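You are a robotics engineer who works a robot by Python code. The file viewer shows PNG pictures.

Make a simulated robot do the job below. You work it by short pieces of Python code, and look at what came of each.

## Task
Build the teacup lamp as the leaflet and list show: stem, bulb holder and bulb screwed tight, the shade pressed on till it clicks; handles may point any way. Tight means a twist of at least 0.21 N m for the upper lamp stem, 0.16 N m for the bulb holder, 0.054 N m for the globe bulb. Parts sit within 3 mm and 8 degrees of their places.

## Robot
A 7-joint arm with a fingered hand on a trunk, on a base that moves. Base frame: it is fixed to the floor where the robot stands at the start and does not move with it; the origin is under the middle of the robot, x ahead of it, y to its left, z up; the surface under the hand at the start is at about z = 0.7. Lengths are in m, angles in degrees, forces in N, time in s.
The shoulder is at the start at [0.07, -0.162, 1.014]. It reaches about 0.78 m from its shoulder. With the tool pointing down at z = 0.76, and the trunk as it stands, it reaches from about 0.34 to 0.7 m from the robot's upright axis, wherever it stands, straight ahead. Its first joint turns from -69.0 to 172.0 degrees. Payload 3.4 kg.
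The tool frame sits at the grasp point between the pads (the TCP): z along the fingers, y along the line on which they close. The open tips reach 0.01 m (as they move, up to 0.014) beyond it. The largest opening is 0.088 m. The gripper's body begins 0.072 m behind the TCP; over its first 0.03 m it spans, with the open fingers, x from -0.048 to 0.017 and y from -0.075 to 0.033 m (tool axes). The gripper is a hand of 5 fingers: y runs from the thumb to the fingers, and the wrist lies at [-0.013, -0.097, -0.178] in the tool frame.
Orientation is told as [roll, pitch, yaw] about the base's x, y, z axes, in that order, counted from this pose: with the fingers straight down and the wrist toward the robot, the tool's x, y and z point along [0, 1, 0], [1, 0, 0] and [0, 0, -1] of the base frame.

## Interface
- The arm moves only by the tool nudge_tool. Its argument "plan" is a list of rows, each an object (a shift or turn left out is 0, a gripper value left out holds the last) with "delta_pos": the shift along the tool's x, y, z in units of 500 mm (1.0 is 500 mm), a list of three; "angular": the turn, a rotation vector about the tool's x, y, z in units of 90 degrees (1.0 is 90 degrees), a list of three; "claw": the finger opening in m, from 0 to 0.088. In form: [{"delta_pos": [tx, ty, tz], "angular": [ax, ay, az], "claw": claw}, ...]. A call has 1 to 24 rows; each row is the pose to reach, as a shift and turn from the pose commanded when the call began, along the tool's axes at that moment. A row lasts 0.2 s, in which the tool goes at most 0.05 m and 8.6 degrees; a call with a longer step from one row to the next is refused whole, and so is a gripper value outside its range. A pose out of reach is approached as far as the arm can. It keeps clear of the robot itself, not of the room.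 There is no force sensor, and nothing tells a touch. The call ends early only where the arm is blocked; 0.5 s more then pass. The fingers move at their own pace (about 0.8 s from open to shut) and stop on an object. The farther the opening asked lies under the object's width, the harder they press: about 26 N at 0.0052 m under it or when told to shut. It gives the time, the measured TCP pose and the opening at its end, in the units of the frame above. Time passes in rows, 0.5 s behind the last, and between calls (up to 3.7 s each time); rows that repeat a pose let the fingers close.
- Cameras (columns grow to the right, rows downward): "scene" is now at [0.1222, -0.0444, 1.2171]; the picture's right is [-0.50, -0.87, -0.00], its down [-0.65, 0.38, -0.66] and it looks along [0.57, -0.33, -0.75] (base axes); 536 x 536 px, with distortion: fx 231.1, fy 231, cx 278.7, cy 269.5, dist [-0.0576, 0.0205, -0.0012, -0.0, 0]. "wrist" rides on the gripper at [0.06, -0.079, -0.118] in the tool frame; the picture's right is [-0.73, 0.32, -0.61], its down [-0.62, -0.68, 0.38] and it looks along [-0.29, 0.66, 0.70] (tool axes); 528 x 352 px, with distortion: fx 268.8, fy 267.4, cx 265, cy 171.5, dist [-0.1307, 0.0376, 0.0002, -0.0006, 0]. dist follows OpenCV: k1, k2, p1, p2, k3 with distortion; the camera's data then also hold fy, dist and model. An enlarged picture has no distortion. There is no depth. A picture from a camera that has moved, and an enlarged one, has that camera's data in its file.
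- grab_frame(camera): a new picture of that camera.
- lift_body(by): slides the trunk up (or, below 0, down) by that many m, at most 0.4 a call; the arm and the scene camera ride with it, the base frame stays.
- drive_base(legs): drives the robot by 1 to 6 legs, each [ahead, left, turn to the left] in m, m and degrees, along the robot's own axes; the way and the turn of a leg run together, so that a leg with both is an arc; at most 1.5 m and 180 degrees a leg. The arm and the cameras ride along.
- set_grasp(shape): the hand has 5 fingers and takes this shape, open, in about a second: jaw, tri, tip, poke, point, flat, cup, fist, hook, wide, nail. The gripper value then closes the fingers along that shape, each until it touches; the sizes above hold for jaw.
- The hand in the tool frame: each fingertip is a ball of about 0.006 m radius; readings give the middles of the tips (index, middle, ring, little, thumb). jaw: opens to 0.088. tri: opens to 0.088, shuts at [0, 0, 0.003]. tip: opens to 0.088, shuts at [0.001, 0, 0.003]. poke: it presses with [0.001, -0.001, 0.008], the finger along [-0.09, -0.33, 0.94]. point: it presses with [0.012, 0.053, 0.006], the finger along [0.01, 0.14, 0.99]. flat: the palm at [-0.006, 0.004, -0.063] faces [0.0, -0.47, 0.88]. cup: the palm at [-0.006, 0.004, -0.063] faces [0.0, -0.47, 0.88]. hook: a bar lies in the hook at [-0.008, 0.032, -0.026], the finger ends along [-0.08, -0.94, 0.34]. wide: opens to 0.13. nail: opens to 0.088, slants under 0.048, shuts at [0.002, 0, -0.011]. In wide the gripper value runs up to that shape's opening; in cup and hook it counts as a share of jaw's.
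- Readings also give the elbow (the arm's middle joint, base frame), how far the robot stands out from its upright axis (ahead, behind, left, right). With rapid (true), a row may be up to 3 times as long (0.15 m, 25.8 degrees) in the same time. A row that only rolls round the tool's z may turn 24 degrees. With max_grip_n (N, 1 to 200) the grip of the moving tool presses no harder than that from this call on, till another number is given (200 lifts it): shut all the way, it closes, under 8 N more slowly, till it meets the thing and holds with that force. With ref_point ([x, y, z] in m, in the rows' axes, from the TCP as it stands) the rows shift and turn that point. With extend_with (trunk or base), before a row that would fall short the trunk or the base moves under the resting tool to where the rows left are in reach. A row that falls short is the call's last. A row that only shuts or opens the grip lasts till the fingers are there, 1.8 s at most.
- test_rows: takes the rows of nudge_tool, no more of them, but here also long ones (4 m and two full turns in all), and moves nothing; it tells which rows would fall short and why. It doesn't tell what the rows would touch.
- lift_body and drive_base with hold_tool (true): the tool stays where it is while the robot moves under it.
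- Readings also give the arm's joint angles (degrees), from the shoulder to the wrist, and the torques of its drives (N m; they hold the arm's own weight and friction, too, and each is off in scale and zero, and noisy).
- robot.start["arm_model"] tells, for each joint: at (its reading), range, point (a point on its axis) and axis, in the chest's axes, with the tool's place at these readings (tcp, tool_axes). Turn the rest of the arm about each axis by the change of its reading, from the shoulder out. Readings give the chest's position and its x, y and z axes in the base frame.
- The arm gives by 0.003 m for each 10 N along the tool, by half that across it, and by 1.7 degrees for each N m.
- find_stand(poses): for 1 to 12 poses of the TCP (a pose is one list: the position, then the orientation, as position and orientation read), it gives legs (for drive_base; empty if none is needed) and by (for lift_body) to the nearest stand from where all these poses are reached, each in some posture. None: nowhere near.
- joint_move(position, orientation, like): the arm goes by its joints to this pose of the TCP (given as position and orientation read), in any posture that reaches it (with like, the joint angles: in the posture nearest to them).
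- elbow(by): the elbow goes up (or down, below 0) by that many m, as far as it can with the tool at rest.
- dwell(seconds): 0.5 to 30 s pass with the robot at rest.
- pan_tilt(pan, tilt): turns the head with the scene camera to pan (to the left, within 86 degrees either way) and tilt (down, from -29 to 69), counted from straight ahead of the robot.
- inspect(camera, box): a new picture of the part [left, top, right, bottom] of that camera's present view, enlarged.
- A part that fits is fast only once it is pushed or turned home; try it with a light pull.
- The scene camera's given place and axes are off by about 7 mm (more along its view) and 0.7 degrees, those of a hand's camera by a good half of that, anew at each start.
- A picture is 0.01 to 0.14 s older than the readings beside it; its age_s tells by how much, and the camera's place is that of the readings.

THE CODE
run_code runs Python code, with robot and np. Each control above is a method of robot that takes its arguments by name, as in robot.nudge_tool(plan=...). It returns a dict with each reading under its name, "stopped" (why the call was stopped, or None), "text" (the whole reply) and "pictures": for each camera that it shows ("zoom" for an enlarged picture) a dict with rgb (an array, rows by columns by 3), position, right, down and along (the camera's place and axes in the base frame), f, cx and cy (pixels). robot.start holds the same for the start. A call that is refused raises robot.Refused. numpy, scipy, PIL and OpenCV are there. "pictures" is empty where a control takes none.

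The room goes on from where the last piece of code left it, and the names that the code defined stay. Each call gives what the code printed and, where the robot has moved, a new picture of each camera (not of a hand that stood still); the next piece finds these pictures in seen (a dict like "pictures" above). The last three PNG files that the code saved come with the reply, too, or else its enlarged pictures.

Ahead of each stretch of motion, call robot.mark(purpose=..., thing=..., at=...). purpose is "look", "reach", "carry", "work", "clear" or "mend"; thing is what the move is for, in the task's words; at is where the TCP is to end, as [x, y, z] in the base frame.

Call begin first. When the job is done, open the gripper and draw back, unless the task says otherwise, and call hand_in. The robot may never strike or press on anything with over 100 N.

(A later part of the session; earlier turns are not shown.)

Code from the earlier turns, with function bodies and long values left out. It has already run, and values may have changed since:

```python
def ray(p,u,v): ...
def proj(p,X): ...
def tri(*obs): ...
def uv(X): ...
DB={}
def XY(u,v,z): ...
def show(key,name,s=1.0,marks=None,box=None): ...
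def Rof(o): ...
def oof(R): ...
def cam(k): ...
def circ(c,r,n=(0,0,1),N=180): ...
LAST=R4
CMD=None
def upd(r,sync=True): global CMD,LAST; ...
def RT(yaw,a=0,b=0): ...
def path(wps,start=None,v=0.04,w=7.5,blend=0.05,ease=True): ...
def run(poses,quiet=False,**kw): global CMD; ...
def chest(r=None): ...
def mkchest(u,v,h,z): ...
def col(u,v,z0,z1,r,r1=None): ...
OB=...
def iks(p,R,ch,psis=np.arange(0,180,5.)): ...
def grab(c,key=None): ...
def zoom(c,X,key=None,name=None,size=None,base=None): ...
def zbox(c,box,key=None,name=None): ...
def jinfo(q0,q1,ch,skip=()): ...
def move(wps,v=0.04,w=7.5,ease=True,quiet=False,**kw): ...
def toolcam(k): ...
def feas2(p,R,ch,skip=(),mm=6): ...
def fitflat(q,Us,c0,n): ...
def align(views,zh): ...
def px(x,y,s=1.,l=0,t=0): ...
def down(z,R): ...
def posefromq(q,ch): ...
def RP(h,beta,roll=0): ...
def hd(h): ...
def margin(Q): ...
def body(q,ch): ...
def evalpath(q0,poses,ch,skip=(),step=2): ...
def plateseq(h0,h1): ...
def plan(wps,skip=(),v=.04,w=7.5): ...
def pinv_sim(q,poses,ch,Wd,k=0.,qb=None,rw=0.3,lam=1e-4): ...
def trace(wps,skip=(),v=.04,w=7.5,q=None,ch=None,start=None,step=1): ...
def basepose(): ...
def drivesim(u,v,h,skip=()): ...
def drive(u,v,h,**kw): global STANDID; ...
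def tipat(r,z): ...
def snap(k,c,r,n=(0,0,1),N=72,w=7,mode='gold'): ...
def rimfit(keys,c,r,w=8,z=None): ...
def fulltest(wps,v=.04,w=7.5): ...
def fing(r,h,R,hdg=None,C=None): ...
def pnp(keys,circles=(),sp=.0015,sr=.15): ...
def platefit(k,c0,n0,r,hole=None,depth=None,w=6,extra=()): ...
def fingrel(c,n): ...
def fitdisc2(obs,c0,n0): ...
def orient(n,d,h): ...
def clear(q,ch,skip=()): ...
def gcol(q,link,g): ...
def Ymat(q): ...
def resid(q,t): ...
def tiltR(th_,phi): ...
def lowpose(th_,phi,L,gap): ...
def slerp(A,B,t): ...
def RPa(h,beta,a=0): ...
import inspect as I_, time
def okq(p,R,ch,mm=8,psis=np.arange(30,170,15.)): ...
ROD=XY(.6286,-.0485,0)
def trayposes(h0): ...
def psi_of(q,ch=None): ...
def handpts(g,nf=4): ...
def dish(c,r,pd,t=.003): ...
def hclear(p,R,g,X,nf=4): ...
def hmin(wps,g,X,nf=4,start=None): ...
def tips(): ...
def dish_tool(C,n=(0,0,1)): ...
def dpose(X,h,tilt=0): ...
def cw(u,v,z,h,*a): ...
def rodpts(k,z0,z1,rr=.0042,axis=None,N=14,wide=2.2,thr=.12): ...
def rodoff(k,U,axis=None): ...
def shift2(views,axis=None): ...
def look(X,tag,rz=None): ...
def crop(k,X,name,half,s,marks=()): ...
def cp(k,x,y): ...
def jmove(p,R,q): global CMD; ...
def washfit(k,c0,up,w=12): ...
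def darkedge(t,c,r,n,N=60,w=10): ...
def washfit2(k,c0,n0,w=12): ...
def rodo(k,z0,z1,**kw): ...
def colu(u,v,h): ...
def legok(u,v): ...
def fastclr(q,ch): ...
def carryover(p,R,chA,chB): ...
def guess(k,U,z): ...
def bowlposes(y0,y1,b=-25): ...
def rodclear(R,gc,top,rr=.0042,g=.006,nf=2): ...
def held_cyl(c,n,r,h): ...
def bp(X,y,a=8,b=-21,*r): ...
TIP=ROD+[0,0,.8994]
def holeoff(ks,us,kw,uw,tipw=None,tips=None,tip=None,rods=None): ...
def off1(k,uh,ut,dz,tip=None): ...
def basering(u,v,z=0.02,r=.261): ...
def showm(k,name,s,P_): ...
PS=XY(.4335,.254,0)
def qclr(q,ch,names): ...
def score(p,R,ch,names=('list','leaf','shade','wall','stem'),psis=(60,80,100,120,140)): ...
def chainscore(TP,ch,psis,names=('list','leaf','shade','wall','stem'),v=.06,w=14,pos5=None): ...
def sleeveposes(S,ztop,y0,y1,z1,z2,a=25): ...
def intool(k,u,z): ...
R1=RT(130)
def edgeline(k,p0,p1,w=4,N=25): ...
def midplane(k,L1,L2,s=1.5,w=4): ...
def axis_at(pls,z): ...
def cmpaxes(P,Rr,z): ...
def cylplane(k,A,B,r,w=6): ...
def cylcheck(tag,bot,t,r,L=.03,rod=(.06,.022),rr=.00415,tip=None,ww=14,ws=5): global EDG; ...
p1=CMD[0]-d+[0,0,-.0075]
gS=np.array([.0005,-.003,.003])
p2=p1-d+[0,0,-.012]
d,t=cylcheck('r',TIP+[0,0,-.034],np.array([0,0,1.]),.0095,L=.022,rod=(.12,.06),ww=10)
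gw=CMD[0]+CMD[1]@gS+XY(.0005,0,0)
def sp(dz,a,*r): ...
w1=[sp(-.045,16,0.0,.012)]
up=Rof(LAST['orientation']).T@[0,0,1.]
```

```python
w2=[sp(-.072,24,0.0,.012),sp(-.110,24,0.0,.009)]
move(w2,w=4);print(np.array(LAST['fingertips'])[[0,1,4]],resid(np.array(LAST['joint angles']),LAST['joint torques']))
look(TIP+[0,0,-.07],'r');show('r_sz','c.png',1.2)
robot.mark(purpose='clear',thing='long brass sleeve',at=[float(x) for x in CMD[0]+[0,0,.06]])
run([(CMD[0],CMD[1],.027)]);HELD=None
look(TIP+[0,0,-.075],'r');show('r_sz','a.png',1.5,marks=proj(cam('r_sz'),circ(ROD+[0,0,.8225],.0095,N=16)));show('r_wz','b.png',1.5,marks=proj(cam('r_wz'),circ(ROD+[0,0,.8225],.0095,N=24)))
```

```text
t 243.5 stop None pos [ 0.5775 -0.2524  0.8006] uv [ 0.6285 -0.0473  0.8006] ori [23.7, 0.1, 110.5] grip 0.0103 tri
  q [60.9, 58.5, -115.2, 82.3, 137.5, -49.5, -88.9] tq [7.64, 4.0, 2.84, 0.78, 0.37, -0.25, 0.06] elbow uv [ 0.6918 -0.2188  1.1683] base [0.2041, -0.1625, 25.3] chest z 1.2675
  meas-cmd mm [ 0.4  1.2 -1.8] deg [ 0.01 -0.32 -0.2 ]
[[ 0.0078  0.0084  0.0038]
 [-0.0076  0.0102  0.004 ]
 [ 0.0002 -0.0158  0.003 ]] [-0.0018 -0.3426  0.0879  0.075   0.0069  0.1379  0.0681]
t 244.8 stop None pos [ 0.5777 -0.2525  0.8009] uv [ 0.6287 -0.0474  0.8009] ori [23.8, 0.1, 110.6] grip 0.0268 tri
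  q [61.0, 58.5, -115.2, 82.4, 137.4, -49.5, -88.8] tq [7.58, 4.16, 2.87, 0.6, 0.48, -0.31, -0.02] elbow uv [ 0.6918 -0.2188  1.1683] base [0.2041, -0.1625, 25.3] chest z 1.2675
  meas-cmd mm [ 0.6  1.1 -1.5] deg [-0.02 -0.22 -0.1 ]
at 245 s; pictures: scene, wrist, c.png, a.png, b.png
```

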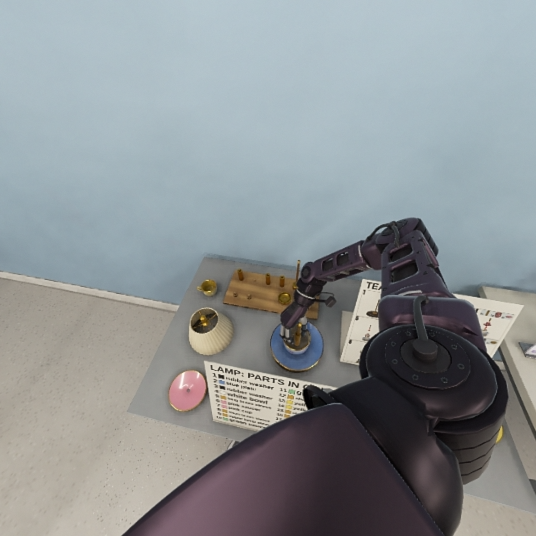

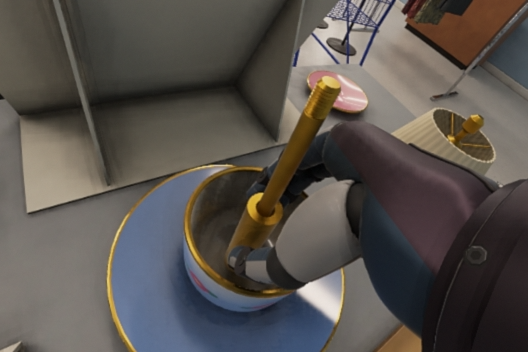

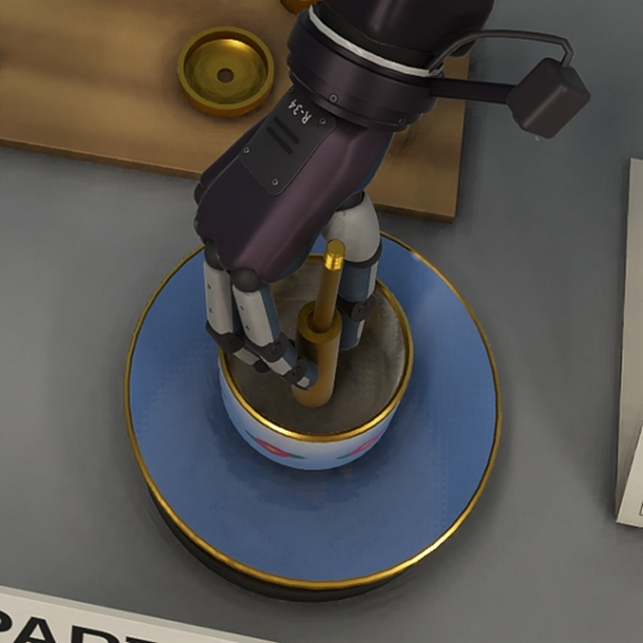

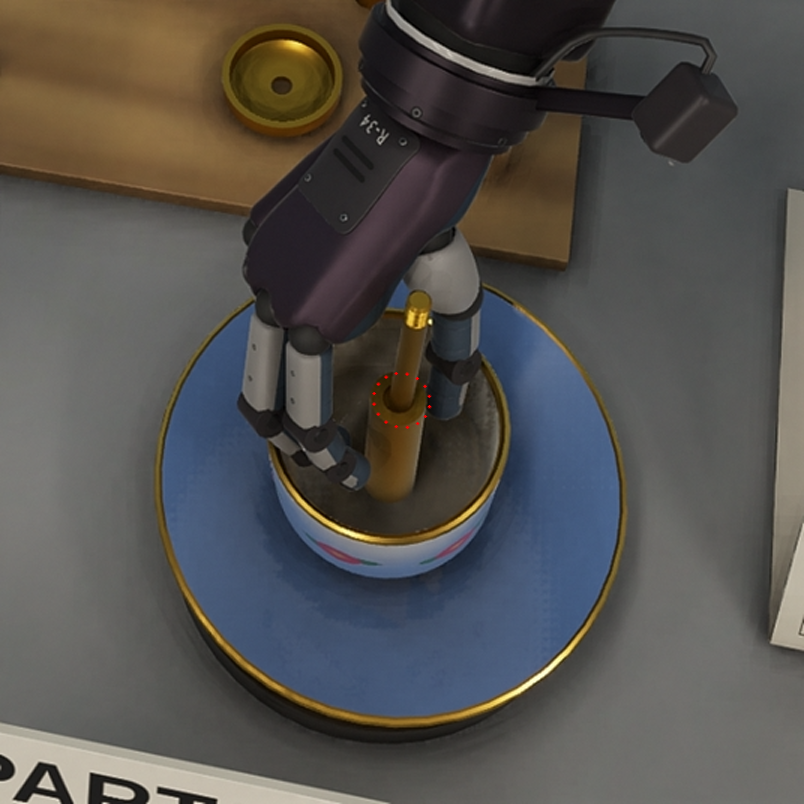

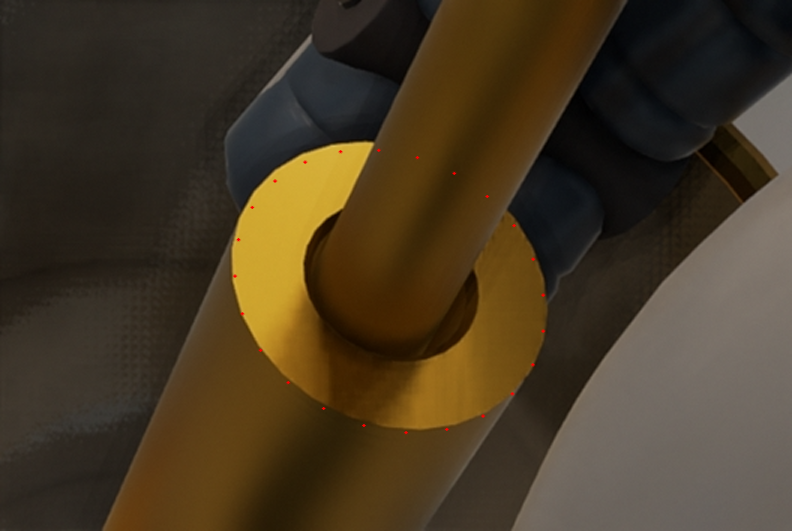

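```python
OB['sl']=np.vstack([col(.8665,v,.71,z,.0095) for v,z in ((.2105,.7656),(.0985,.7657),(.0425,.766))])
def saucerposes(y0,y1):
    return [(PS+[0,0,.70],RT(y0)),(PS+XY(0,.01,.80),RT(y0)),(XY(.53,.24,.93),RT(.7*y0+.3*y1)),(XY(.60,.08,.95),RT(.3*y0+.7*y1)),(ROD+[0,0,.915],RT(y1)),(ROD+[0,0,.825],RT(y1,12))]
res=[];t0=time.time()
for u,v,h,z in [(u,v,h,z) for z in (1.26,) for u,v in ((.10,.1),(.04,.12),(.04,.22),(.07,.30),(0,.30),(.08,.42),(.08,0)) for h in (-15,10,35)]:
    if legok(u,v)<.03: continue
    ch_=mkchest(u,v,h,z)
    for y0,y1 in ((0,0),(-30,0),(-30,-30),(20,20),(-60,-40),(0,40)):
        for r in chainscore(saucerposes(y0,y1),ch_,[70,100,130],pos5=True)[:1]: res.append((r,u,v,h,z,y0,y1))
print(time.time()-t0)
for r in sorted(res,key=lambda x:-x[0][0])[:16]: print(r)
```

```text
5.604132890701294
((9, 9, 0.03, 31, 64, 100, array([  46.,   31., -111.,   85.,    0.,  -58.,  116.]), array([ 52.,  46., -76.,  26., 129., -31., -37.])), 0, 0.3, 10, 1.26, 0, 0)
((8, 8, 0.03, 6, 33, 100, array([  54.,    6., -131.,   83.,    3.,  -60.,  118.]), array([ 64.,  28., -98.,  39., 120., -25., -22.])), 0.07, 0.3, -15, 1.26, 0, 0)
((5, 5, 0.035, 3, 51, 100, array([  54.,    3., -127.,   72.,   10.,  -55.,  115.]), array([  82.,   42., -142.,   68.,   57.,    6.,   69.])), 0.04, 0.12, 10, 1.26, 20, 20)
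((3, 3, 0.035, 30, 92, 100, array([  47.,   30., -115.,   88.,    2.,  -65.,  123.]), array([ 45.,  81., -98.,  79.,  34.,   3.,  76.])), 0.04, 0.12, 35, 1.26, 20, 20)
((3, 3, 0.035, 5, 77, 100, array([  54.,    5., -124.,   70.,   18.,  -64.,  127.]), array([  67.,   73., -120.,   97.,   -3.,  -22.,  120.])), 0.08, 0, 35, 1.26, 20, 20)
((2, 5, 0.035, -4, 55, 100, array([  54.,   -4., -135.,   77.,   12.,  -63.,  125.]), array([  75.,   54., -125.,   87.,   17.,  -11.,   94.])), 0.1, 0.1, 10, 1.26, 20, 20)
((2, 2, 0.03, -4, 51, 100, array([  54.,   -4., -129.,   67.,   21.,  -65.,  128.]), array([  72.,   49., -119.,   78.,   27.,  -20.,   99.])), 0.04, 0.12, 10, 1.26, 0, 0)
((2, 2, 0.027, -2, 29, 70, array([  40.,   -2., -109.,   67.,    2.,  -59.,   97.]), array([ 59.,  20., -82.,  41.,  84., -28.,   2.])), 0.04, 0.22, -15, 1.26, 0, 0)
((0, 0, 0.03, 15, 63, 100, array([  52.,   15., -125.,   84.,    8.,  -68.,  128.]), array([  74.,   55., -126.,   68.,   51.,   -3.,   74.])), 0.04, 0.22, 10, 1.26, 0, 0)
((-4, -4, 0.023, 41, 96, 130, array([  54.,   41., -130.,   92.,   22.,  -72.,  165.]), array([  50.,   81., -114.,   61.,    4.,   -8.,  152.])), 0, 0.3, 35, 1.26, -30, -30)
((-4, -4, 0.023, 21, 42, 100, array([  51.,   21., -123.,   88.,    6.,  -70.,  130.]), array([ 61.,  28., -89.,  22., 104., -23.,   4.])), 0.08, 0.42, -15, 1.26, -30, -30)
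((-4, -4, 0.04, -1, 78, 100, array([  54.,   -1., -125.,   62.,   31.,  -71.,  138.]), array([  66.,   73., -118.,   89.,   15.,   -1.,   86.])), 0.08, 0, 35, 1.26, 0, 40)
((-5, -5, 0.03, -1, 73, 100, array([  54.,   -1., -125.,   62.,   31.,  -71.,  138.]), array([  72.,   69., -128.,  103.,    3.,  -41.,  135.])), 0.08, 0, 35, 1.26, 0, 0)
((-6, -6, 0.022, 20, 98, 100, array([  51.,   20., -127.,   91.,    6.,  -74.,  134.]), array([  74.,   84., -136.,   96.,  -44.,  -14.,  157.])), 0.1, 0.1, 35, 1.26, 20, 20)
((-6, -6, 0.04, 3, 57, 70, array([  40.,    3., -104.,   67.,    4.,  -69.,  110.]), array([ 54.,  46., -81.,  53., 121., -36., -46.])), 0.04, 0.12, 10, 1.26, 0, 40)
((-6, -6, 0.022, 36, 77, 130, array([  54.,   36., -136.,   98.,    7.,  -75.,  158.]), array([  71.,   63., -138.,   52.,   61.,    4.,   90.])), 0.08, 0.42, 10, 1.26, -30, -30)
at 245 s; pictures: none, as the robot has not moved
```

```python
res=[];t0=time.time()
for u,v,h,z in [(u,v,h,z) for z in (1.14,1.2,1.26) for u,v in ((-.02,.1),(-.02,.2),(-.08,.15),(-.04,.28),(0,0),(.02,.36)) for h in (-5,10,25)]:
    if legok(u,v)<.03: continue
    ch_=mkchest(u,v,h,z)
    for y0,y1 in ((0,0),(20,10),(-20,-15),(40,20)):
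        for r in chainscore(saucerposes(y0,y1),ch_,[70,90,110],pos5=None)[:1]: res.append((r,u,v,h,z,y0,y1))
print(time.time()-t0)
for r in sorted(res,key=lambda x:-x[0][0])[:16]: print(r)
```

```text
35.041404247283936
((20, 20, 0.033, 20, 55, 90, array([  46.,   20., -106.,   73.,    3.,  -46.,   95.]), array([ 55.,  42., -79.,  35., 118., -29., -28.])), -0.02, 0.2, 10, 1.26, 20, 10)
((19, 23, 0.031, 29, 65, 110, array([  63.,   29., -117.,   81.,   16.,  -48.,  107.]), array([ 64.,  58., -95.,  42., 127., -27., -18.])), -0.08, 0.15, 25, 1.2, 20, 10)
((19, 19, 0.035, 33, 75, 110, array([  51.,   33., -117.,   83.,   -0.,  -50.,  116.]), array([ 46.,  64., -84.,  49., 139., -20., -34.])), -0.02, 0.2, 25, 1.26, 20, 10)
((18, 18, 0.035, 1, 44, 110, array([  66.,    1., -129.,   74.,   23.,  -51.,  111.]), array([  82.,   42., -125.,   65.,   93.,  -13.,   32.])), -0.02, 0.1, 10, 1.2, 20, 10)
((17, 17, 0.034, 5, 49, 110, array([  74.,    5., -126.,   87.,   28.,  -58.,  109.]), array([  88.,   48., -119.,   73.,   86.,  -23.,   37.])), -0.02, 0.1, 10, 1.14, 20, 10)
((17, 17, 0.03, 23, 58, 110, array([  73.,   23., -125.,  101.,   17.,  -58.,  108.]), array([  83.,   56., -111.,   63.,  113.,  -26.,   -1.])), -0.02, 0.2, 10, 1.14, 20, 10)
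((17, 19, 0.029, 34, 68, 110, array([  71.,   34., -118.,   94.,   21.,  -54.,  104.]), array([  77.,   64., -105.,   55.,  117.,  -28.,   -4.])), -0.08, 0.15, 25, 1.14, 20, 10)
((17, 17, 0.028, 59, 85, 110, array([  57.,   59., -108.,  112.,    7.,  -53.,   99.]), array([ 66.,  74., -94.,  44., 140., -38., -36.])), -0.04, 0.28, 25, 1.14, 20, 10)
((17, 17, 0.029, 2, 31, 110, array([  66.,    2., -130.,   78.,   18.,  -45.,  104.]), array([ 70.,  24., -97.,  30., 121., -34., -23.])), -0.02, 0.2, -5, 1.2, 20, 10)
((17, 17, 0.031, 53, 83, 110, array([  47.,   53., -103.,   99.,   -0.,  -48.,  102.]), array([ 52.,  63., -82.,  26., 147., -41., -49.])), -0.04, 0.28, 25, 1.2, 20, 10)
((17, 19, 0.035, 1, 45, 90, array([  49.,    1., -113.,   55.,   13.,  -44.,   97.]), array([  64.,   39., -101.,   51.,   95.,  -17.,   15.])), -0.02, 0.1, 10, 1.26, 20, 10)
((16, 20, 0.026, 5, 34, 110, array([  74.,    5., -127.,   91.,   23.,  -51.,  102.]), array([  79.,   32., -102.,   46.,  113.,  -34.,   -8.])), -0.02, 0.2, -5, 1.14, 20, 10)
((16, 16, 0.026, 4, 40, 110, array([  65.,    4., -125.,   65.,   31.,  -54.,  114.]), array([ 69.,  34., -96.,  32., 107., -28.,   4.])), -0.08, 0.15, 10, 1.2, 0, 0)
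((16, 16, 0.035, 1, 58, 110, array([  66.,    1., -127.,   68.,   30.,  -55.,  116.]), array([  83.,   57., -124.,   85.,   39.,  -23.,   90.])), 0, 0, 25, 1.2, 20, 10)
((15, 25, 0.025, 14, 43, 110, array([  74.,   14., -122.,   82.,   28.,  -48.,   99.]), array([ 76.,  39., -97.,  38., 114., -36.,  -9.])), -0.08, 0.15, 10, 1.14, 20, 10)
((15, 23, 0.026, 39, 60, 110, array([  70.,   39., -120.,  104.,   13.,  -51.,   98.]), array([ 73.,  50., -95.,  32., 132., -43., -34.])), -0.04, 0.28, 10, 1.14, 20, 10)
at 245 s; pictures: none, as the robot has not moved
```

```python
US,VS,HS=-.02,.19,20
ch=chest();chN=mkchest(US,VS,HS,ch[0][2])
pj,Rj=carryover(XY(.45,.27,.90),RT(20),chN,ch);print(uv(pj),oof(Rj))
wl=[(CMD[0]+[0,0,.022]+.006*hd(40),CMD[1],None,.015),(CMD[0]+[0,0,.05]+.045*hd(40),RT(128,20),.04),(XY(.69,.06,.89),RT(95,8),.05),(pj,Rj,.06)]
Q=trace(wl,step=2);q1=Q[-1];p1,R1=posefromq(q1,chN);print('after',uv(p1),psi_of(q1,chN),fulltest(wl))
TP=saucerposes(20,10)
Q=trace([(PS+[0,0,.76],RT(20))]+TP,q=q1,ch=chN,start=(p1,R1),step=3,skip=('lamp',))
```

```text
[0.6378 0.1841 0.8996] [ 0.131   0.0216 25.5043]
[ 0.629 -0.048  0.806] [  61.   59. -115.   82.  138.  -51.  -89.] [(0.007, 'lamp', 'palm1'), (0.015, 'bowl', 'tips')]
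[ 0.644 -0.035  0.834] [  66.   61. -115.   85.  136.  -52.  -86.] [(0.014, 'lamp', 'tips'), (0.02, 'bowl', 'tips')]
[ 0.669 -0.002  0.861] [  71.   63. -114.   89.  135.  -46.  -77.] [(0.046, 'lamp', 'tips'), (0.049, 'bowl', 'tips')]
[0.68  0.031 0.876] [  76.   65. -118.   96.  129.  -31.  -62.] [(0.071, 'lamp', 'tips'), (0.072, 'bowl', 'tips')]
[0.686 0.063 0.889] [  89.   61. -134.  103.  112.  -13.  -31.] [(0.094, 'lamp', 'cam'), (0.097, 'bowl', 'tips')]
[0.674 0.098 0.893] [ 107.   32. -171.  111.  133.   24.  -17.] [(0.11, 'lamp', 'wrist'), (0.117, 'bowl', 'tips')]
[0.66  0.132 0.896] [ 108.   16. -173.  115.  160.   37.  -17.] [(0.103, 'list', 'cam'), (0.103, 'shade', 'tips')]
[0.645 0.167 0.898] [ 108.    3. -171.  115.  183.   43.  -14.] [(0.082, 'list', 'cam'), (0.084, 'shade', 'tips')]
[0.638 0.184 0.9  ] [ 108.   -3. -170.  114.  195.   44.  -12.] [(0.076, 'list', 'cam'), (0.076, 'shade', 'tips')]
after [0.4501 0.27   0.9   ] 120.0 every row is in reach
[0.441 0.261 0.822] [  94.   -2. -171.  104.  192.   48.  -11.] [(0.058, 'list', 'palm2'), (0.114, 'shade', 'tips')]
[0.434 0.255 0.722] [  75.   -2. -172.   83.  189.   46.  -11.] [(0.04, 'list', 'wrist'), (0.089, 'shade', 'tips')]
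[0.445 0.261 0.809] [  91.   -2. -171.  101.  192.   47.  -11.] [(0.055, 'list', 'palm2'), (0.106, 'shade', 'tips')]
[0.511 0.244 0.904] [ 108.    3. -173.  104.  192.   34.  -13.] [(0.059, 'list', 'palm2'), (0.106, 'shade', 'tips')]
[0.564 0.161 0.94 ] [ 114.   16. -178.  101.  183.   24.  -15.] [(0.06, 'list', 'tips'), (0.132, 'prop', 'tips')]
[0.606 0.053 0.942] [ 115.   34. -179.   91.  171.   14.  -19.] [(0.101, 'list', 'cam'), (0.138, 'bowl', 'tips')]
[ 0.627 -0.043  0.899] [ 100.   53. -160.   72.  158.    1.  -24.] [(0.076, 'list', 'cam'), (0.087, 'bowl', 'tips')]
[ 0.629 -0.048  0.825] [  61.   55. -109.   45.  161.  -17.  -45.] [(0.021, 'bowl', 'tips'), (0.036, 'list', 'fore')]
at 245 s; pictures: scene, wrist
```

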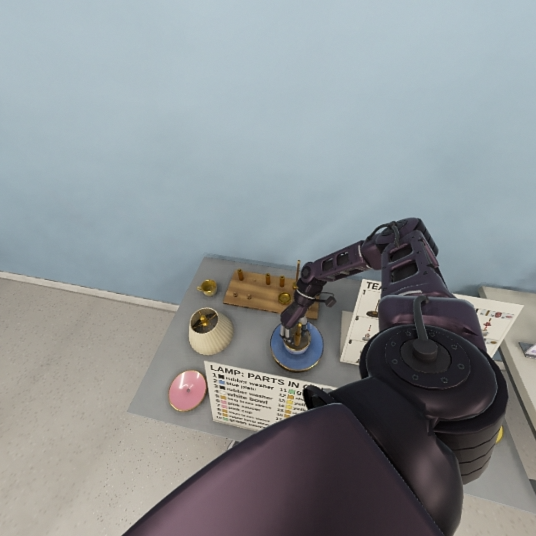

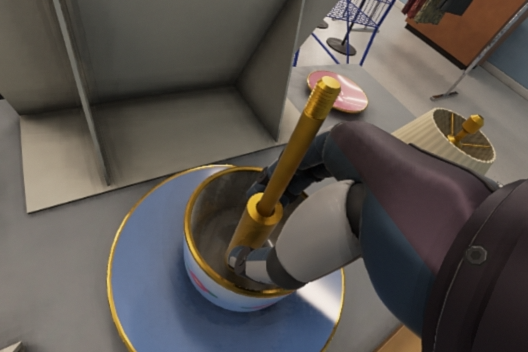

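```python
def backq(TP,ch,psi,pto,Rto,pos5=True,via=()):
    s=[x for x in iks(TP[0],TP[1],ch,[psi]) if x[1][1]<90 and (pos5 is None or abs(x[1][4]-pos5)<100)]
    return pinv_sim(s[0][1],path(list(via)+[(pto,Rto)],start=TP[:2]),ch,None)[-1]
for r in chainscore(TP,chN,[90,100,110,120]): print(r)
qj=backq(TP[0],chN,103,XY(.45,.27,.90),RT(20),pos5=20)
wl=wl[:2]+[(XY(.675,.01,.875),RT(120,16),.05)];q1=trace(wl,step=9)[-1];print(qj.round(),jinfo(q1,qj,ch))
```

```text
(19, 19, 0.035, 27, 67, 100, array([  47.,   27., -111.,   77.,    1.,  -48.,  108.]), array([ 50.,  56., -83.,  45., 127., -21., -27.]))
(17, 17, 0.035, 28, 69, 90, array([  41.,   28., -100.,   77.,   -0.,  -48.,   99.]), array([ 47.,  56., -76.,  46., 120., -23., -24.]))
(11, 11, 0.035, 24, 63, 110, array([  53.,   24., -121.,   77.,    2.,  -48.,  117.]), array([ 51.,  56., -88.,  45., 132., -20., -29.]))
(-12, -12, 0.035, 21, 56, 120, array([  58.,   21., -131.,   77.,    4.,  -47.,  126.]), array([  76.,   46., -159.,   45.,   60.,   23.,   89.]))
[0.675 0.01  0.875] [  73.   63. -114.   90.  134.  -46.  -76.] [(0.057, 'lamp', 'tips'), (0.065, 'bowl', 'tips')]
[  74.   38. -111.  114.   25.  -68.   98.] (np.float64(0.037), np.float64(0.855), np.float64(0.227), (0.03, 'lamp', 'tips'))
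at 245 s; pictures: none, as the robot has not moved
```

```python
robot.mark(purpose='reach',thing='pink saucer',at=[float(x) for x in PS+[0,0,.70]])
wl[2]=(XY(.68,.02,.885),RT(120,14),.05)
move(wl,max_grip_n=200,quiet=True)
print(jinfo(np.array(LAST['joint angles']),qj,ch))
jmove(pj,Rj,qj)
c,l=drivesim(US,VS,HS);assert c>.025 and l>.02
drive(US,VS,HS)
upd(robot.set_grasp(shape='wide'),False);print(np.array(LAST['fingertips']),LAST['grip_width'])
grab('scene','p_s');grab('wrist','p_w');show('p_s','a.png',2);show('p_w','b.png',2)
```

```text
(np.float64(0.04), np.float64(0.862), np.float64(0.216), (0.034, 'lamp', 'tips'))
t 250.8 stop None pos [ 0.6635 -0.0377  0.8995] uv [0.6387 0.1837 0.8995] ori [0.2, -0.1, 25.6] grip 0.05 tri
  q [75.2, 37.8, -112.2, 113.9, 24.7, -68.2, 99.2] tq [10.88, 0.51, 4.16, 0.97, -0.4, -0.04, -0.04] elbow uv [ 0.7041 -0.0945  1.1889] base [0.2041, -0.1625, 25.3] chest z 1.2666
  meas-cmd mm [ 0.7 -0.6 -0.1] deg [ 0.11 -0.08  0.1 ]
drive clearance (0.051, 'list', 'wrist') legs 0.141
t 253.7 stop None pos [0.5099 0.1164 0.8983] uv [0.4428 0.2784 0.8983] ori [0.2, 0.0, 1.7] grip 0.05 tri
  q [75.2, 37.8, -112.2, 113.9, 24.8, -68.2, 99.1] tq [10.3, 1.49, 4.04, 1.26, -0.45, -0.01, -0.01] elbow uv [ 0.3879 -0.0045  1.1883] base [0.0397, 0.1878, 1.7] chest z 1.2661
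  meas-cmd mm [0. 0. 0.] deg [0. 0. 0.]
  base uv [-0.0243  0.1909  0.    ] 21.0
[[ 0.0045  0.0702 -0.0121]
 [-0.0087  0.0681 -0.0092]
 [-0.0245  0.0677 -0.0114]
 [-0.0386  0.0582 -0.0238]
 [ 0.0001 -0.0696 -0.0122]] 0.1281
at 255 s; pictures: scene, wrist, a.png, b.png
```

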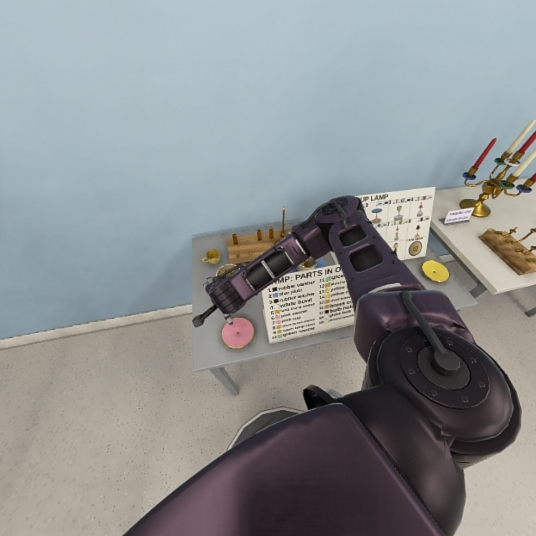

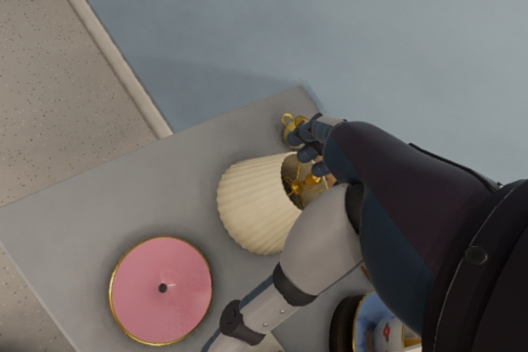

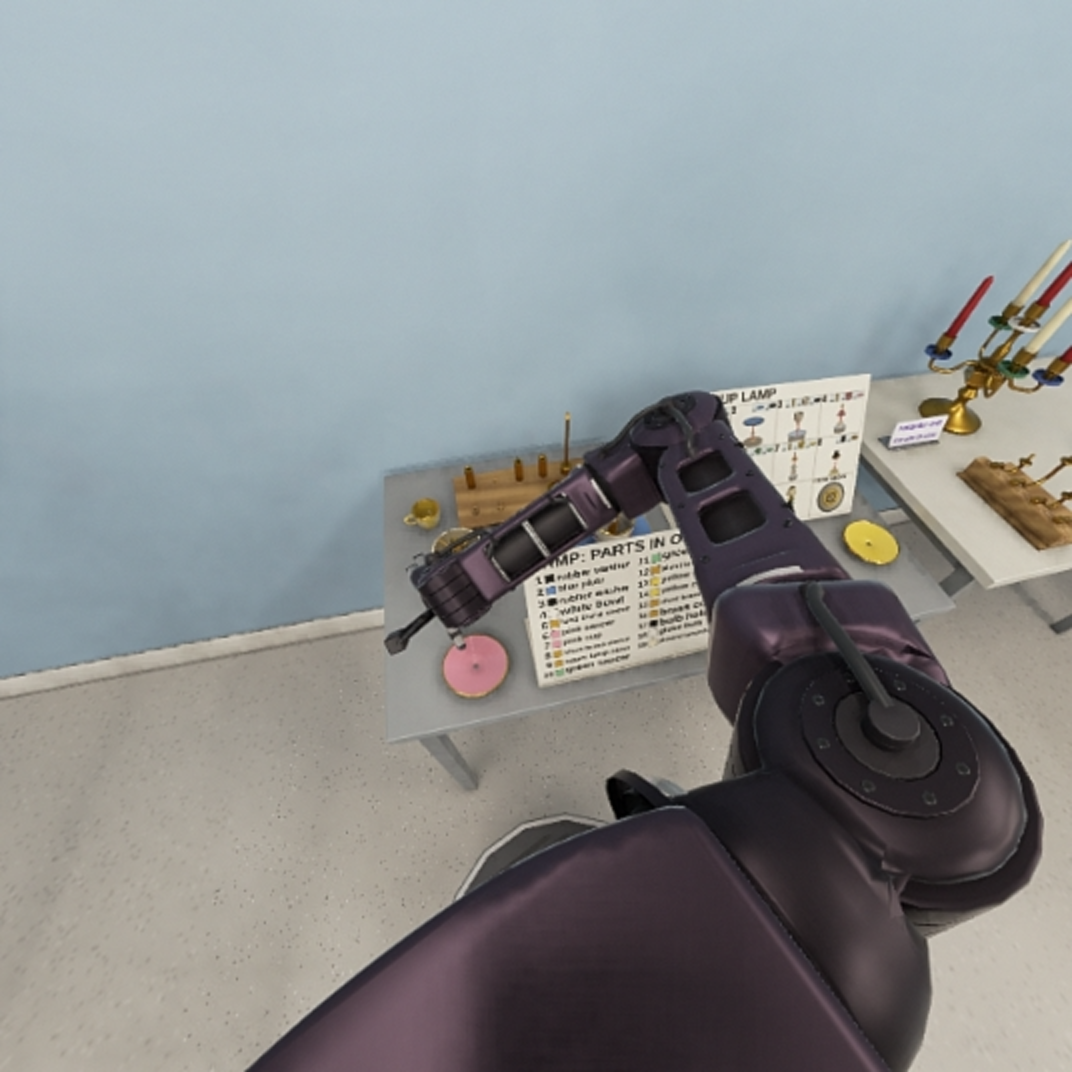

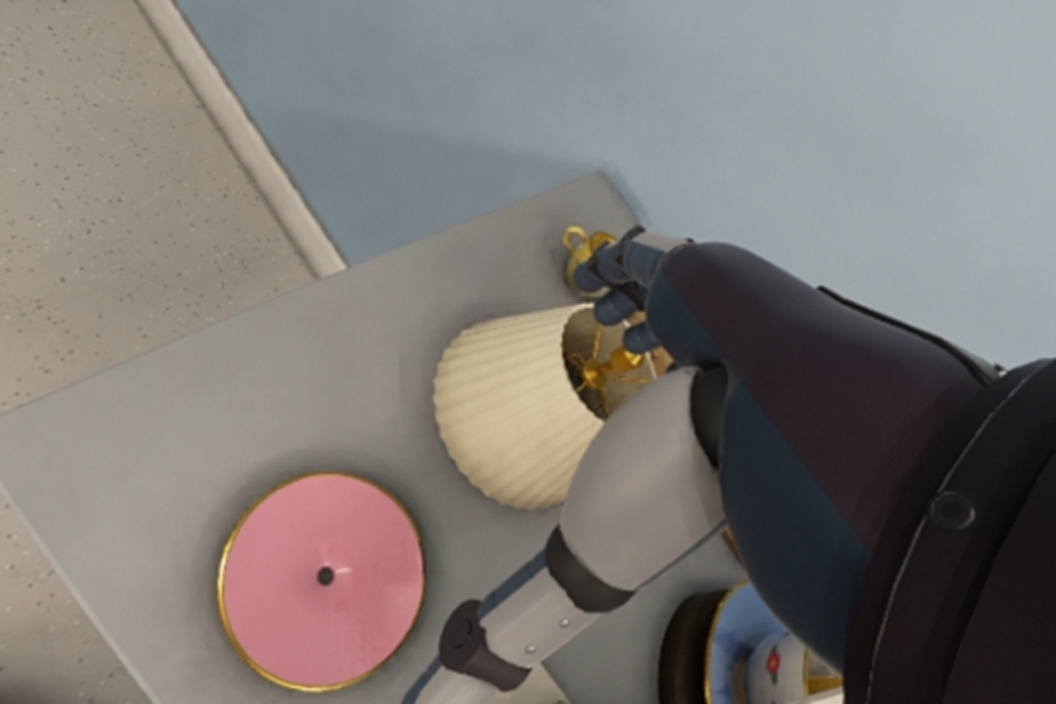

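```python
PS3,r_=rimfit(['p_w'],PS+[0,0,.7136],.056,w=6,z=.7136)
PS3,r_=rimfit(['ps_s'],PS+[0,0,.7136],.056,w=8,z=.7136)
FT=np.array(LAST['fingertips'])
def widepose(C,yaw,a,b,xh,zlow,FT=FT):
    R=RT(yaw,a,b);F=FT@R.T;xv=hd(yaw+90);yv=hd(yaw)
    f=F@np.stack([xv,yv],1);ym=(f[1,1]+f[4,1])/2
    p=np.r_[(C-xh*xv-ym*yv)[:2],zlow-F[:,2].min()];G=p+F
    print('tips r',np.hypot(*(G-C)[:,:2].T).round(4),'z',G[:,2].round(4),'x',((G-C)@xv).round(4));return p,R
for a,b in ((0,0),(8,1.5),(12,2),(15,2.5)): pw,Rw=widepose(PS3,20,a,b,-.008,.7066)
pw,Rw=widepose(PS3,20,12,2,-.008,.7066)
wa=[(pw+[0,0,.09],Rw),(pw+[0,0,.022],Rw,None,.025)]
trace(wa+[(pw,Rw)],step=2);print(fulltest(wa+[(pw,Rw)]))
```

```text
{'p_w': 36} [0.4335 0.2545 0.7136] 0.0555 9e-05
{'ps_s': 72} [0.4336 0.2535 0.7136] 0.0557 0.00012
tips r [0.072  0.0689 0.0704 0.0664 0.0693] z [0.7095 0.7066 0.7088 0.7212 0.7096] x [ 0.0125 -0.0007 -0.0165 -0.0306  0.0081]
tips r [0.0717 0.0689 0.0708 0.0676 0.0692] z [0.7114 0.7066 0.7066 0.7167 0.7072] x [ 0.0108 -0.0019 -0.0178 -0.0335  0.0064]
tips r [0.0715 0.0689 0.0709 0.0682 0.0691] z [0.7134 0.7077 0.7066 0.7155 0.7077] x [ 0.0099 -0.0024 -0.0183 -0.0347  0.0056]
tips r [0.0713 0.069  0.0711 0.0686 0.0691] z [0.7149 0.7086 0.7066 0.7145 0.7077] x [ 0.0092 -0.0028 -0.0186 -0.0354  0.0049]
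tips r [0.0715 0.0689 0.0709 0.0682 0.0691] z [0.7134 0.7077 0.7066 0.7155 0.7077] x [ 0.0099 -0.0024 -0.0183 -0.0347  0.0056]
[0.442 0.277 0.889] [  74.   38. -112.  113.   23.  -66.  100.] [(0.08, 'list', 'palm2'), (0.116, 'shade', 'tips')]
[0.436 0.268 0.83 ] [  64.   40. -112.  106.   10.  -55.  107.] [(0.055, 'list', 'palm2'), (0.077, 'shade', 'tips')]
[0.432 0.261 0.772] [  54.   39. -110.   94.   -1.  -45.  115.] [(0.035, 'list', 'palm2'), (0.06, 'shade', 'tips')]
[0.432 0.261 0.726] [  49.   34. -109.   83.   -7.  -40.  119.] [(0.024, 'list', 'wrist'), (0.046, 'shade', 'tips')]
[0.432 0.261 0.698] [  45.   31. -108.   75.  -11.  -36.  122.] [(0.019, 'list', 'wrist'), (0.037, 'shade', 'tips')]
every row is in reach
at 255 s; pictures: scene, wrist
```

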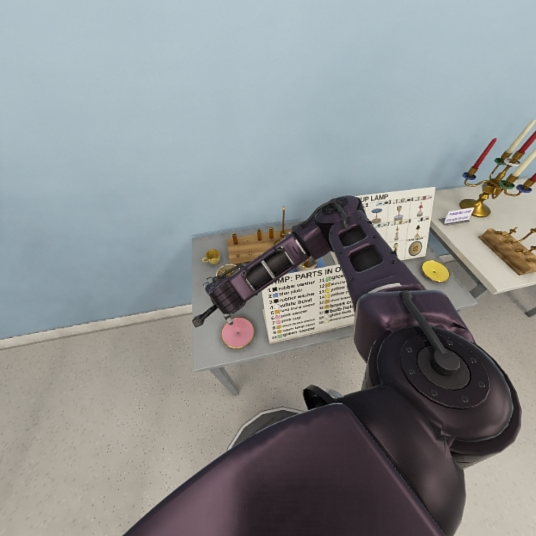

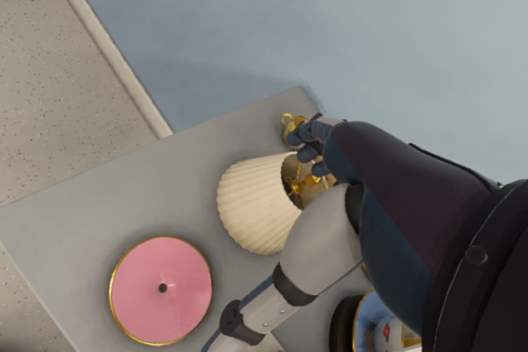

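```python
PS3=XY(.4335,.254,.7136)
pw,Rw=widepose(PS3,13,11,2,-.008,.7113)
wa=[(pw+XY(0,.008,.09),Rw),(pw+[0,0,.018],Rw,None,.022)]
trace(wa+[(pw,Rw)],step=3);move(wa)
grab('wrist','p_w');grab('scene','p_s')
c_,r_=rimfit(['p_w'],PS3,.0556,w=8,z=.7136)
G=tips();print('r',np.hypot(*(G-c_)[:,:2].T).round(4),'z',G[:,2].round(4),'x',((G-c_)@hd(103)).round(4))
show('p_w','a.png',2,marks=proj(cam('p_w'),circ(c_,r_,N=36)));zoom('scene',PS3,'p_sz',base=DB['p_s'],size=80);show('p_sz','b.png',1.5)
```

```text
tips r [0.0715 0.0689 0.0709 0.068  0.0691] z [0.7176 0.7122 0.7113 0.7204 0.712 ] x [ 0.0101 -0.0023 -0.0182 -0.0344  0.0058]
[0.436 0.273 0.826] [  63.   38. -111.  105.   10.  -60.  111.] [(0.061, 'list', 'palm2'), (0.076, 'shade', 'tips')]
[0.433 0.265 0.751] [  52.   34. -110.   90.   -2.  -50.  120.] [(0.041, 'list', 'palm2'), (0.053, 'shade', 'tips')]
[0.433 0.262 0.702] [  46.   29. -110.   77.   -7.  -44.  125.] [(0.029, 'list', 'wrist'), (0.038, 'shade', 'tips')]
t 256.7 stop None pos [0.4923 0.1044 0.7221] uv [0.4301 0.2612 0.7221] ori [11.0, -2.1, -6.3] grip 0.13 wide
  q [48.2, 31.6, -110.2, 82.8, -5.4, -47.0, 123.3] tq [9.54, 1.89, 2.59, 1.7, -0.26, -0.26, 0.01] elbow uv [0.3302 0.0093 1.0733] base [0.0396, 0.1879, 1.7] chest z 1.266
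  meas-cmd mm [-2.7  0.1  1.7] deg [-0.01 -0.1   0.  ]
{'p_w': 35} [0.4343 0.2551 0.7136] 0.0565 0.00011
r [0.0676 0.0684 0.0705 0.0706 0.0747] z [0.7374 0.7338 0.7343 0.7486 0.7315] x [ 0.009  -0.0045 -0.0184 -0.0362  0.0044]
at 257 s; pictures: scene, wrist, a.png, b.png
```

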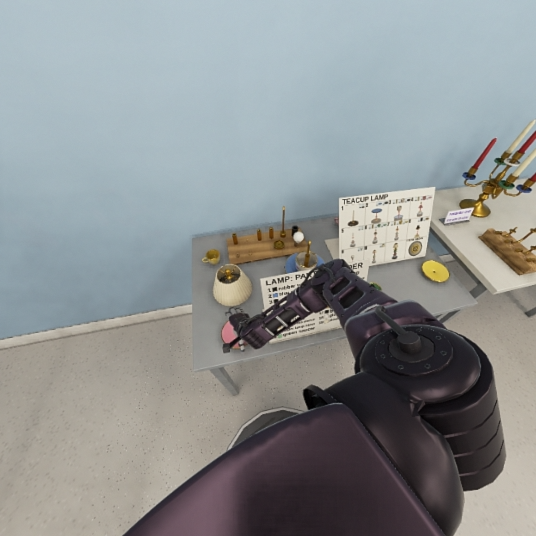

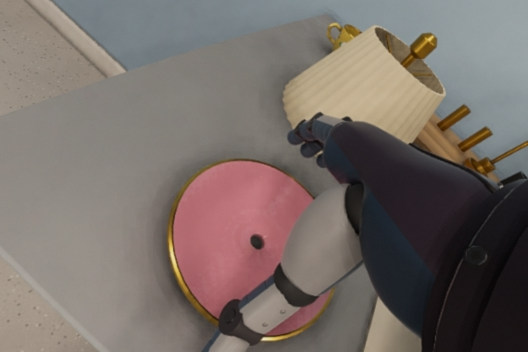

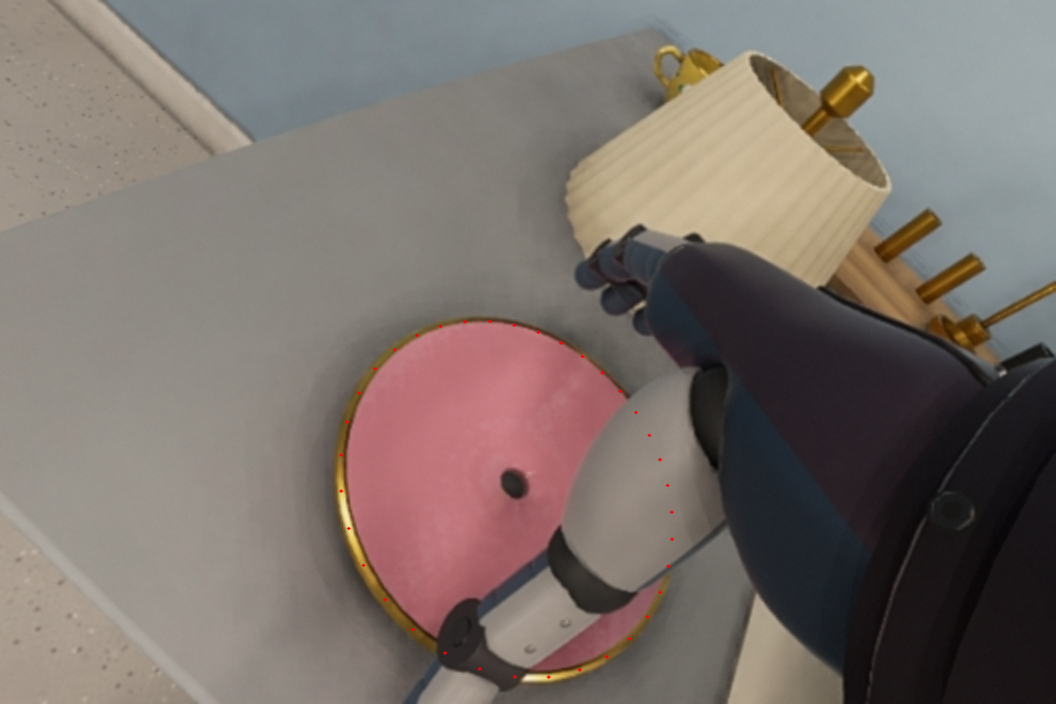

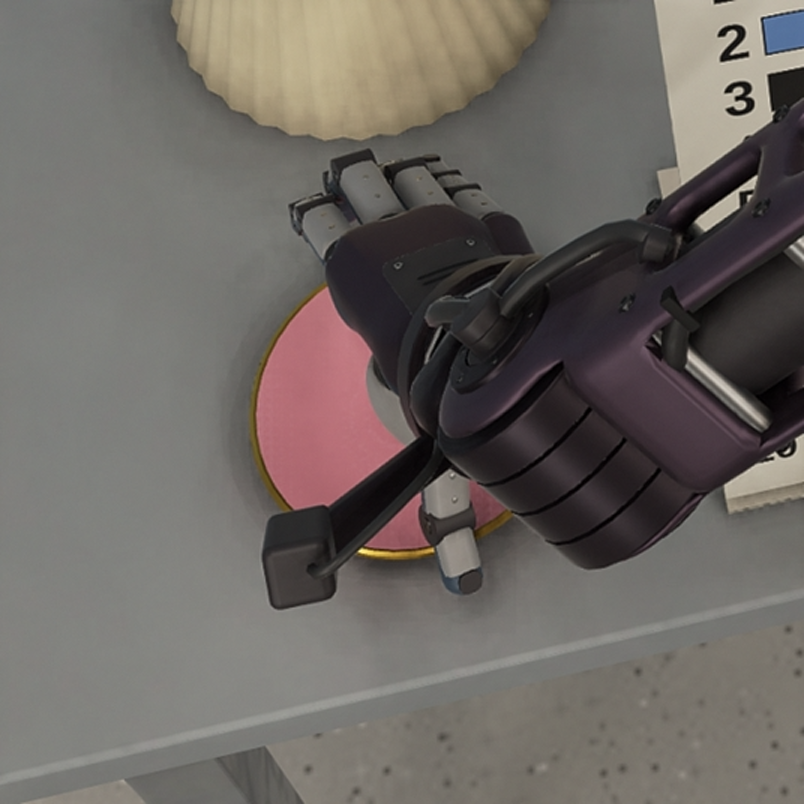

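```python
print(np.array(LAST['fingertips']))
Rm=Rof(LAST['orientation']);p=np.array(LAST['position'])
t=toolcam('p_w')
def onx(t,u,x): o,d=ray(t,*u);return o+d*(x-o[0])/d[0]
print('thumb IP',onx(t,px(478,648,2),0).round(4),'MCP',onx(t,px(587,570,2),0).round(4))
X,e=tri((cam('p_w'),*px(478,648,2)),(cam('p_sz'),*px(449,518,1.5)));print(Rm.T@(X-p),e)
zbox('wrist',[270,100,370,170],'f1');zbox('wrist',[185,265,315,352],'f2')
FT=np.array(LAST['fingertips']);show('f1','a.png',1.5,marks=proj(toolcam('f1'),FT[:4]));show('f2','b.png',1.5,marks=proj(toolcam('f2'),FT[4]))
```

```text
[[ 0.0045  0.0702 -0.0121]
 [-0.0095  0.0713 -0.0111]
 [-0.023   0.0711 -0.0143]
 [-0.0377  0.0642 -0.0319]
 [-0.0002 -0.0715 -0.0123]]
thumb IP [ 0.     -0.0565 -0.0199] MCP [ 0.     -0.0414 -0.0464]
[-0.0011 -0.0529 -0.0147] [0.0009, 0.0009]
at 257 s; pictures: a.png, b.png
```

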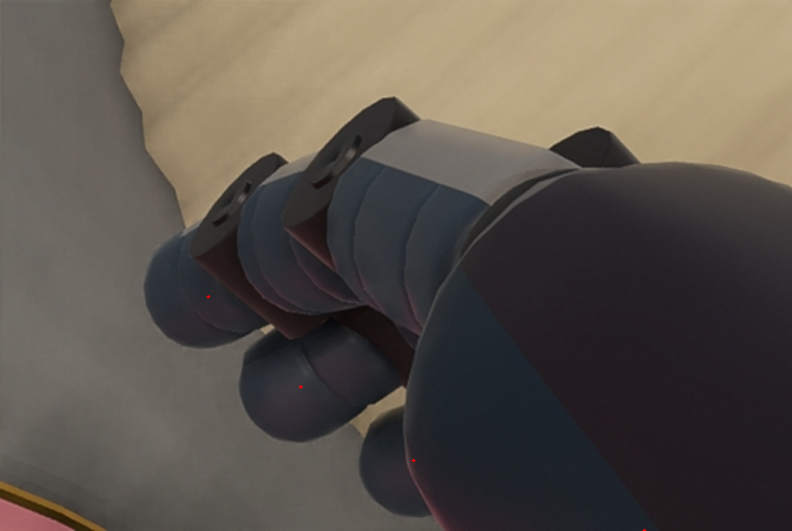

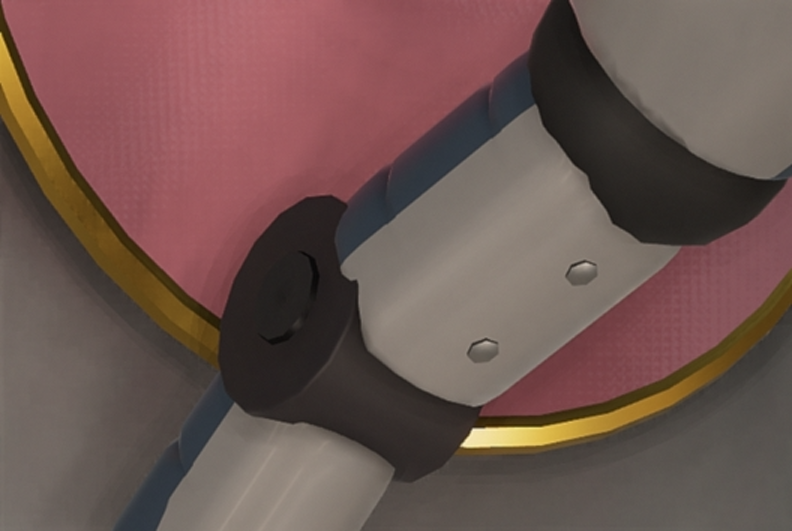

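```python
ch=chest();GPs=np.array([-.008,-.004,.031])
def tray(C,h,back=0,beta=0,G=None): R=RP(h,beta);return (C-R@(GPs if G is None else G)-back*R[:,2],R)
for dz in (0,-.1):
 for v in (.23,.28,.34):
  for h in (-35,-15,0,15,35):
    ch_=(ch[0]+[0,0,dz],ch[1]);C=XY(.357,v,.705)
    a=score(*tray(C,h,.045),ch_,psis=range(20,180,15));b=score(*tray(C,h),ch_,psis=range(20,180,15))
    if min(a[0],b[0])>0: print(dz,v,h,np.round(a),np.round(b))
```

```text
0 0.23 35 [  4. 125.] [ 11. 110.]
-0.1 0.23 35 [  4. 110.] [11. 95.]
at 257 s; pictures: none, as the robot has not moved
```

```python
res=[];t0=time.time()
for z in (1.12,1.2,1.26):
 for u in (-.16,-.1,-.04,.02):
  for v in (-.06,.04,.14,.24):
   for h in (-20,0,20,40):
    ch_=mkchest(u,v,h,z)
    r=max((min(score(*tray(ROD+[0,0,zz],hh),ch_,psis=(60,90,120))[0] for zz in (.83,.915)),hh) for hh in (60,75,-90))
    if r[0]<5: continue
    C=XY(.357,.24,.705)
    a=max((min(score(*tray(C,hh,bk),ch_,psis=(50,80,110,140))[0] for bk in (0,.045)),hh) for hh in (0,20,38))
    res.append((round(min(r[0],a[0])),u,v,h,z,np.round(r).tolist(),np.round(a).tolist()))
print(time.time()-t0)
for r in sorted(res)[::-1][:12]: print(r)
```

```text
4.349476337432861
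(13, -0.04, -0.06, 40, 1.2, [21.0, 75.0], [13.0, 38.0])
(12, -0.04, -0.06, 20, 1.2, [15.0, 75.0], [12.0, 38.0])
(11, -0.1, -0.06, 40, 1.12, [11.0, 75.0], [12.0, 38.0])
(8, -0.04, -0.06, 20, 1.12, [22.0, 75.0], [8.0, 38.0])
(4, -0.04, 0.04, 40, 1.12, [11.0, 75.0], [4.0, 38.0])
(4, -0.04, 0.04, 20, 1.12, [11.0, 75.0], [4.0, 38.0])
(3, 0.02, -0.06, 40, 1.26, [22.0, 75.0], [3.0, 38.0])
(-1, 0.02, -0.06, 20, 1.2, [22.0, 75.0], [-1.0, 38.0])
(-9, 0.02, 0.14, 20, 1.12, [6.0, 75.0], [-9, 38])
(-9, 0.02, 0.04, 40, 1.26, [13.0, 75.0], [-9, 20])
(-9, 0.02, 0.04, 40, 1.2, [18.0, 75.0], [-9, 38])
(-9, 0.02, 0.04, 40, 1.12, [9.0, 75.0], [-9, 38])
at 257 s; pictures: none, as the robot has not moved
```

```python
def sauposes(C,h0,h1,zs=.826):
    return [tray(C,h0,.045),tray(C,h0),tray(C+XY(0,-.005,.08),h0),tray(XY(.37,.21,.93),h0+5),tray(XY(.44,.15,1.0),h0+12),tray(XY(.58,.0,1.0),h1-5),tray(ROD+[0,0,.92],h1),tray(ROD+[0,0,zs],h1)]
res=[];t0=time.time()
for z in (1.2,1.26):
 for u in (-.08,-.03,.02):
  for v in (-.14,-.08,-.02):
   for h in (30,45,60):
    ch_=mkchest(u,v,h,z)
    for h0,h1 in ((35,72),):
        for r in chainscore(sauposes(XY(.357,.24,.705),h0,h1),ch_,[60,80,100,120])[:1]: res.append((r,u,v,h,z,h0,h1))
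print(time.time()-t0)
for r in sorted(res,key=lambda x:-x[0][0])[:12]: print(r)
```

```text
9.79908013343811
((-3, -3, 0.02, -5, 69, 60, array([  27.,   -3., -107.,   49.,  -29.,  -59.,  -61.]), array([  56.,   39., -131.,   27.,   41.,   50., -127.])), -0.03, -0.08, 30, 1.26, 35, 72)
((-6, -6, 0.03, -3, 83, 60, array([ 28.,  -2., -97.,  42., -27., -59., -59.]), array([  54.,   55., -126.,   45.,   52.,   42., -140.])), -0.03, -0.14, 45, 1.26, 35, 72)
((-7, -7, 0.022, 24, 105, 60, array([ 23.,  24., -74.,  78., -26., -70., -72.]), array([  41.,   73., -110.,   43.,   44.,   49., -129.])), -0.08, -0.14, 60, 1.2, 35, 72)
((-8, -8, 0.025, 9, 91, 60, array([ 25.,   9., -98.,  60., -29., -67., -59.]), array([  31.,   60.,  -83.,   39.,   15.,   45., -126.])), -0.03, -0.08, 45, 1.26, 35, 72)
((-10, -10, 0.03, 12, 101, 60, array([ 24.,  12., -86.,  57., -27., -67., -58.]), array([  31.,   69., -109.,   47., -121.,  -48.,   36.])), -0.03, -0.14, 60, 1.26, 35, 72)
((-11, -11, 0.02, 20, 108, 60, array([ 19.,  20., -87.,  69., -31., -72., -56.]), array([  20.,   68., -104.,   37., -122.,  -57.,   39.])), -0.03, -0.08, 60, 1.26, 35, 72)
((-12, -12, 0.012, -9, 55, 80, array([  43.,   -6., -114.,   54.,  -10.,  -60.,  -64.]), array([  62.,   28., -153.,   11.,   52.,   56., -111.])), -0.08, -0.14, 30, 1.2, 35, 72)
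((-12, -12, 0.03, -8, 73, 60, array([  26.,   -7., -116.,   50.,  -25.,  -66.,  -57.]), array([  51.,   54., -107.,   57.,   23.,   32., -134.])), 0.02, -0.08, 30, 1.26, 35, 72)
((-15, -15, 0.03, -7, 87, 60, array([  28.,   -7., -105.,   42.,  -22.,  -65.,  -55.]), array([  15.,   63.,  -57.,   66.,   -3.,   23., -119.])), 0.02, -0.14, 45, 1.26, 35, 72)
((-15, -15, 0.03, 3, 82, 60, array([  27.,    3., -119.,   65.,  -27.,  -74.,  -55.]), array([  55.,   55., -122.,   51.,   36.,   43., -140.])), 0.02, -0.02, 30, 1.26, 35, 72)
((-19, -5, 0.03, -11, 60, 80, array([  42.,  -10., -121.,   57.,   -7.,  -68.,  -60.]), array([  74.,   45., -136.,   56.,   43.,   33., -132.])), -0.03, -0.14, 30, 1.2, 35, 72)
((-20, -20, 0.03, 7, 105, 60, array([ 26.,   7., -96.,  56., -22., -74., -53.]), array([  44.,   73., -129.,   66., -102.,  -48.,   15.])), 0.02, -0.14, 60, 1.26, 35, 72)
at 257 s; pictures: none, as the robot has not moved
```

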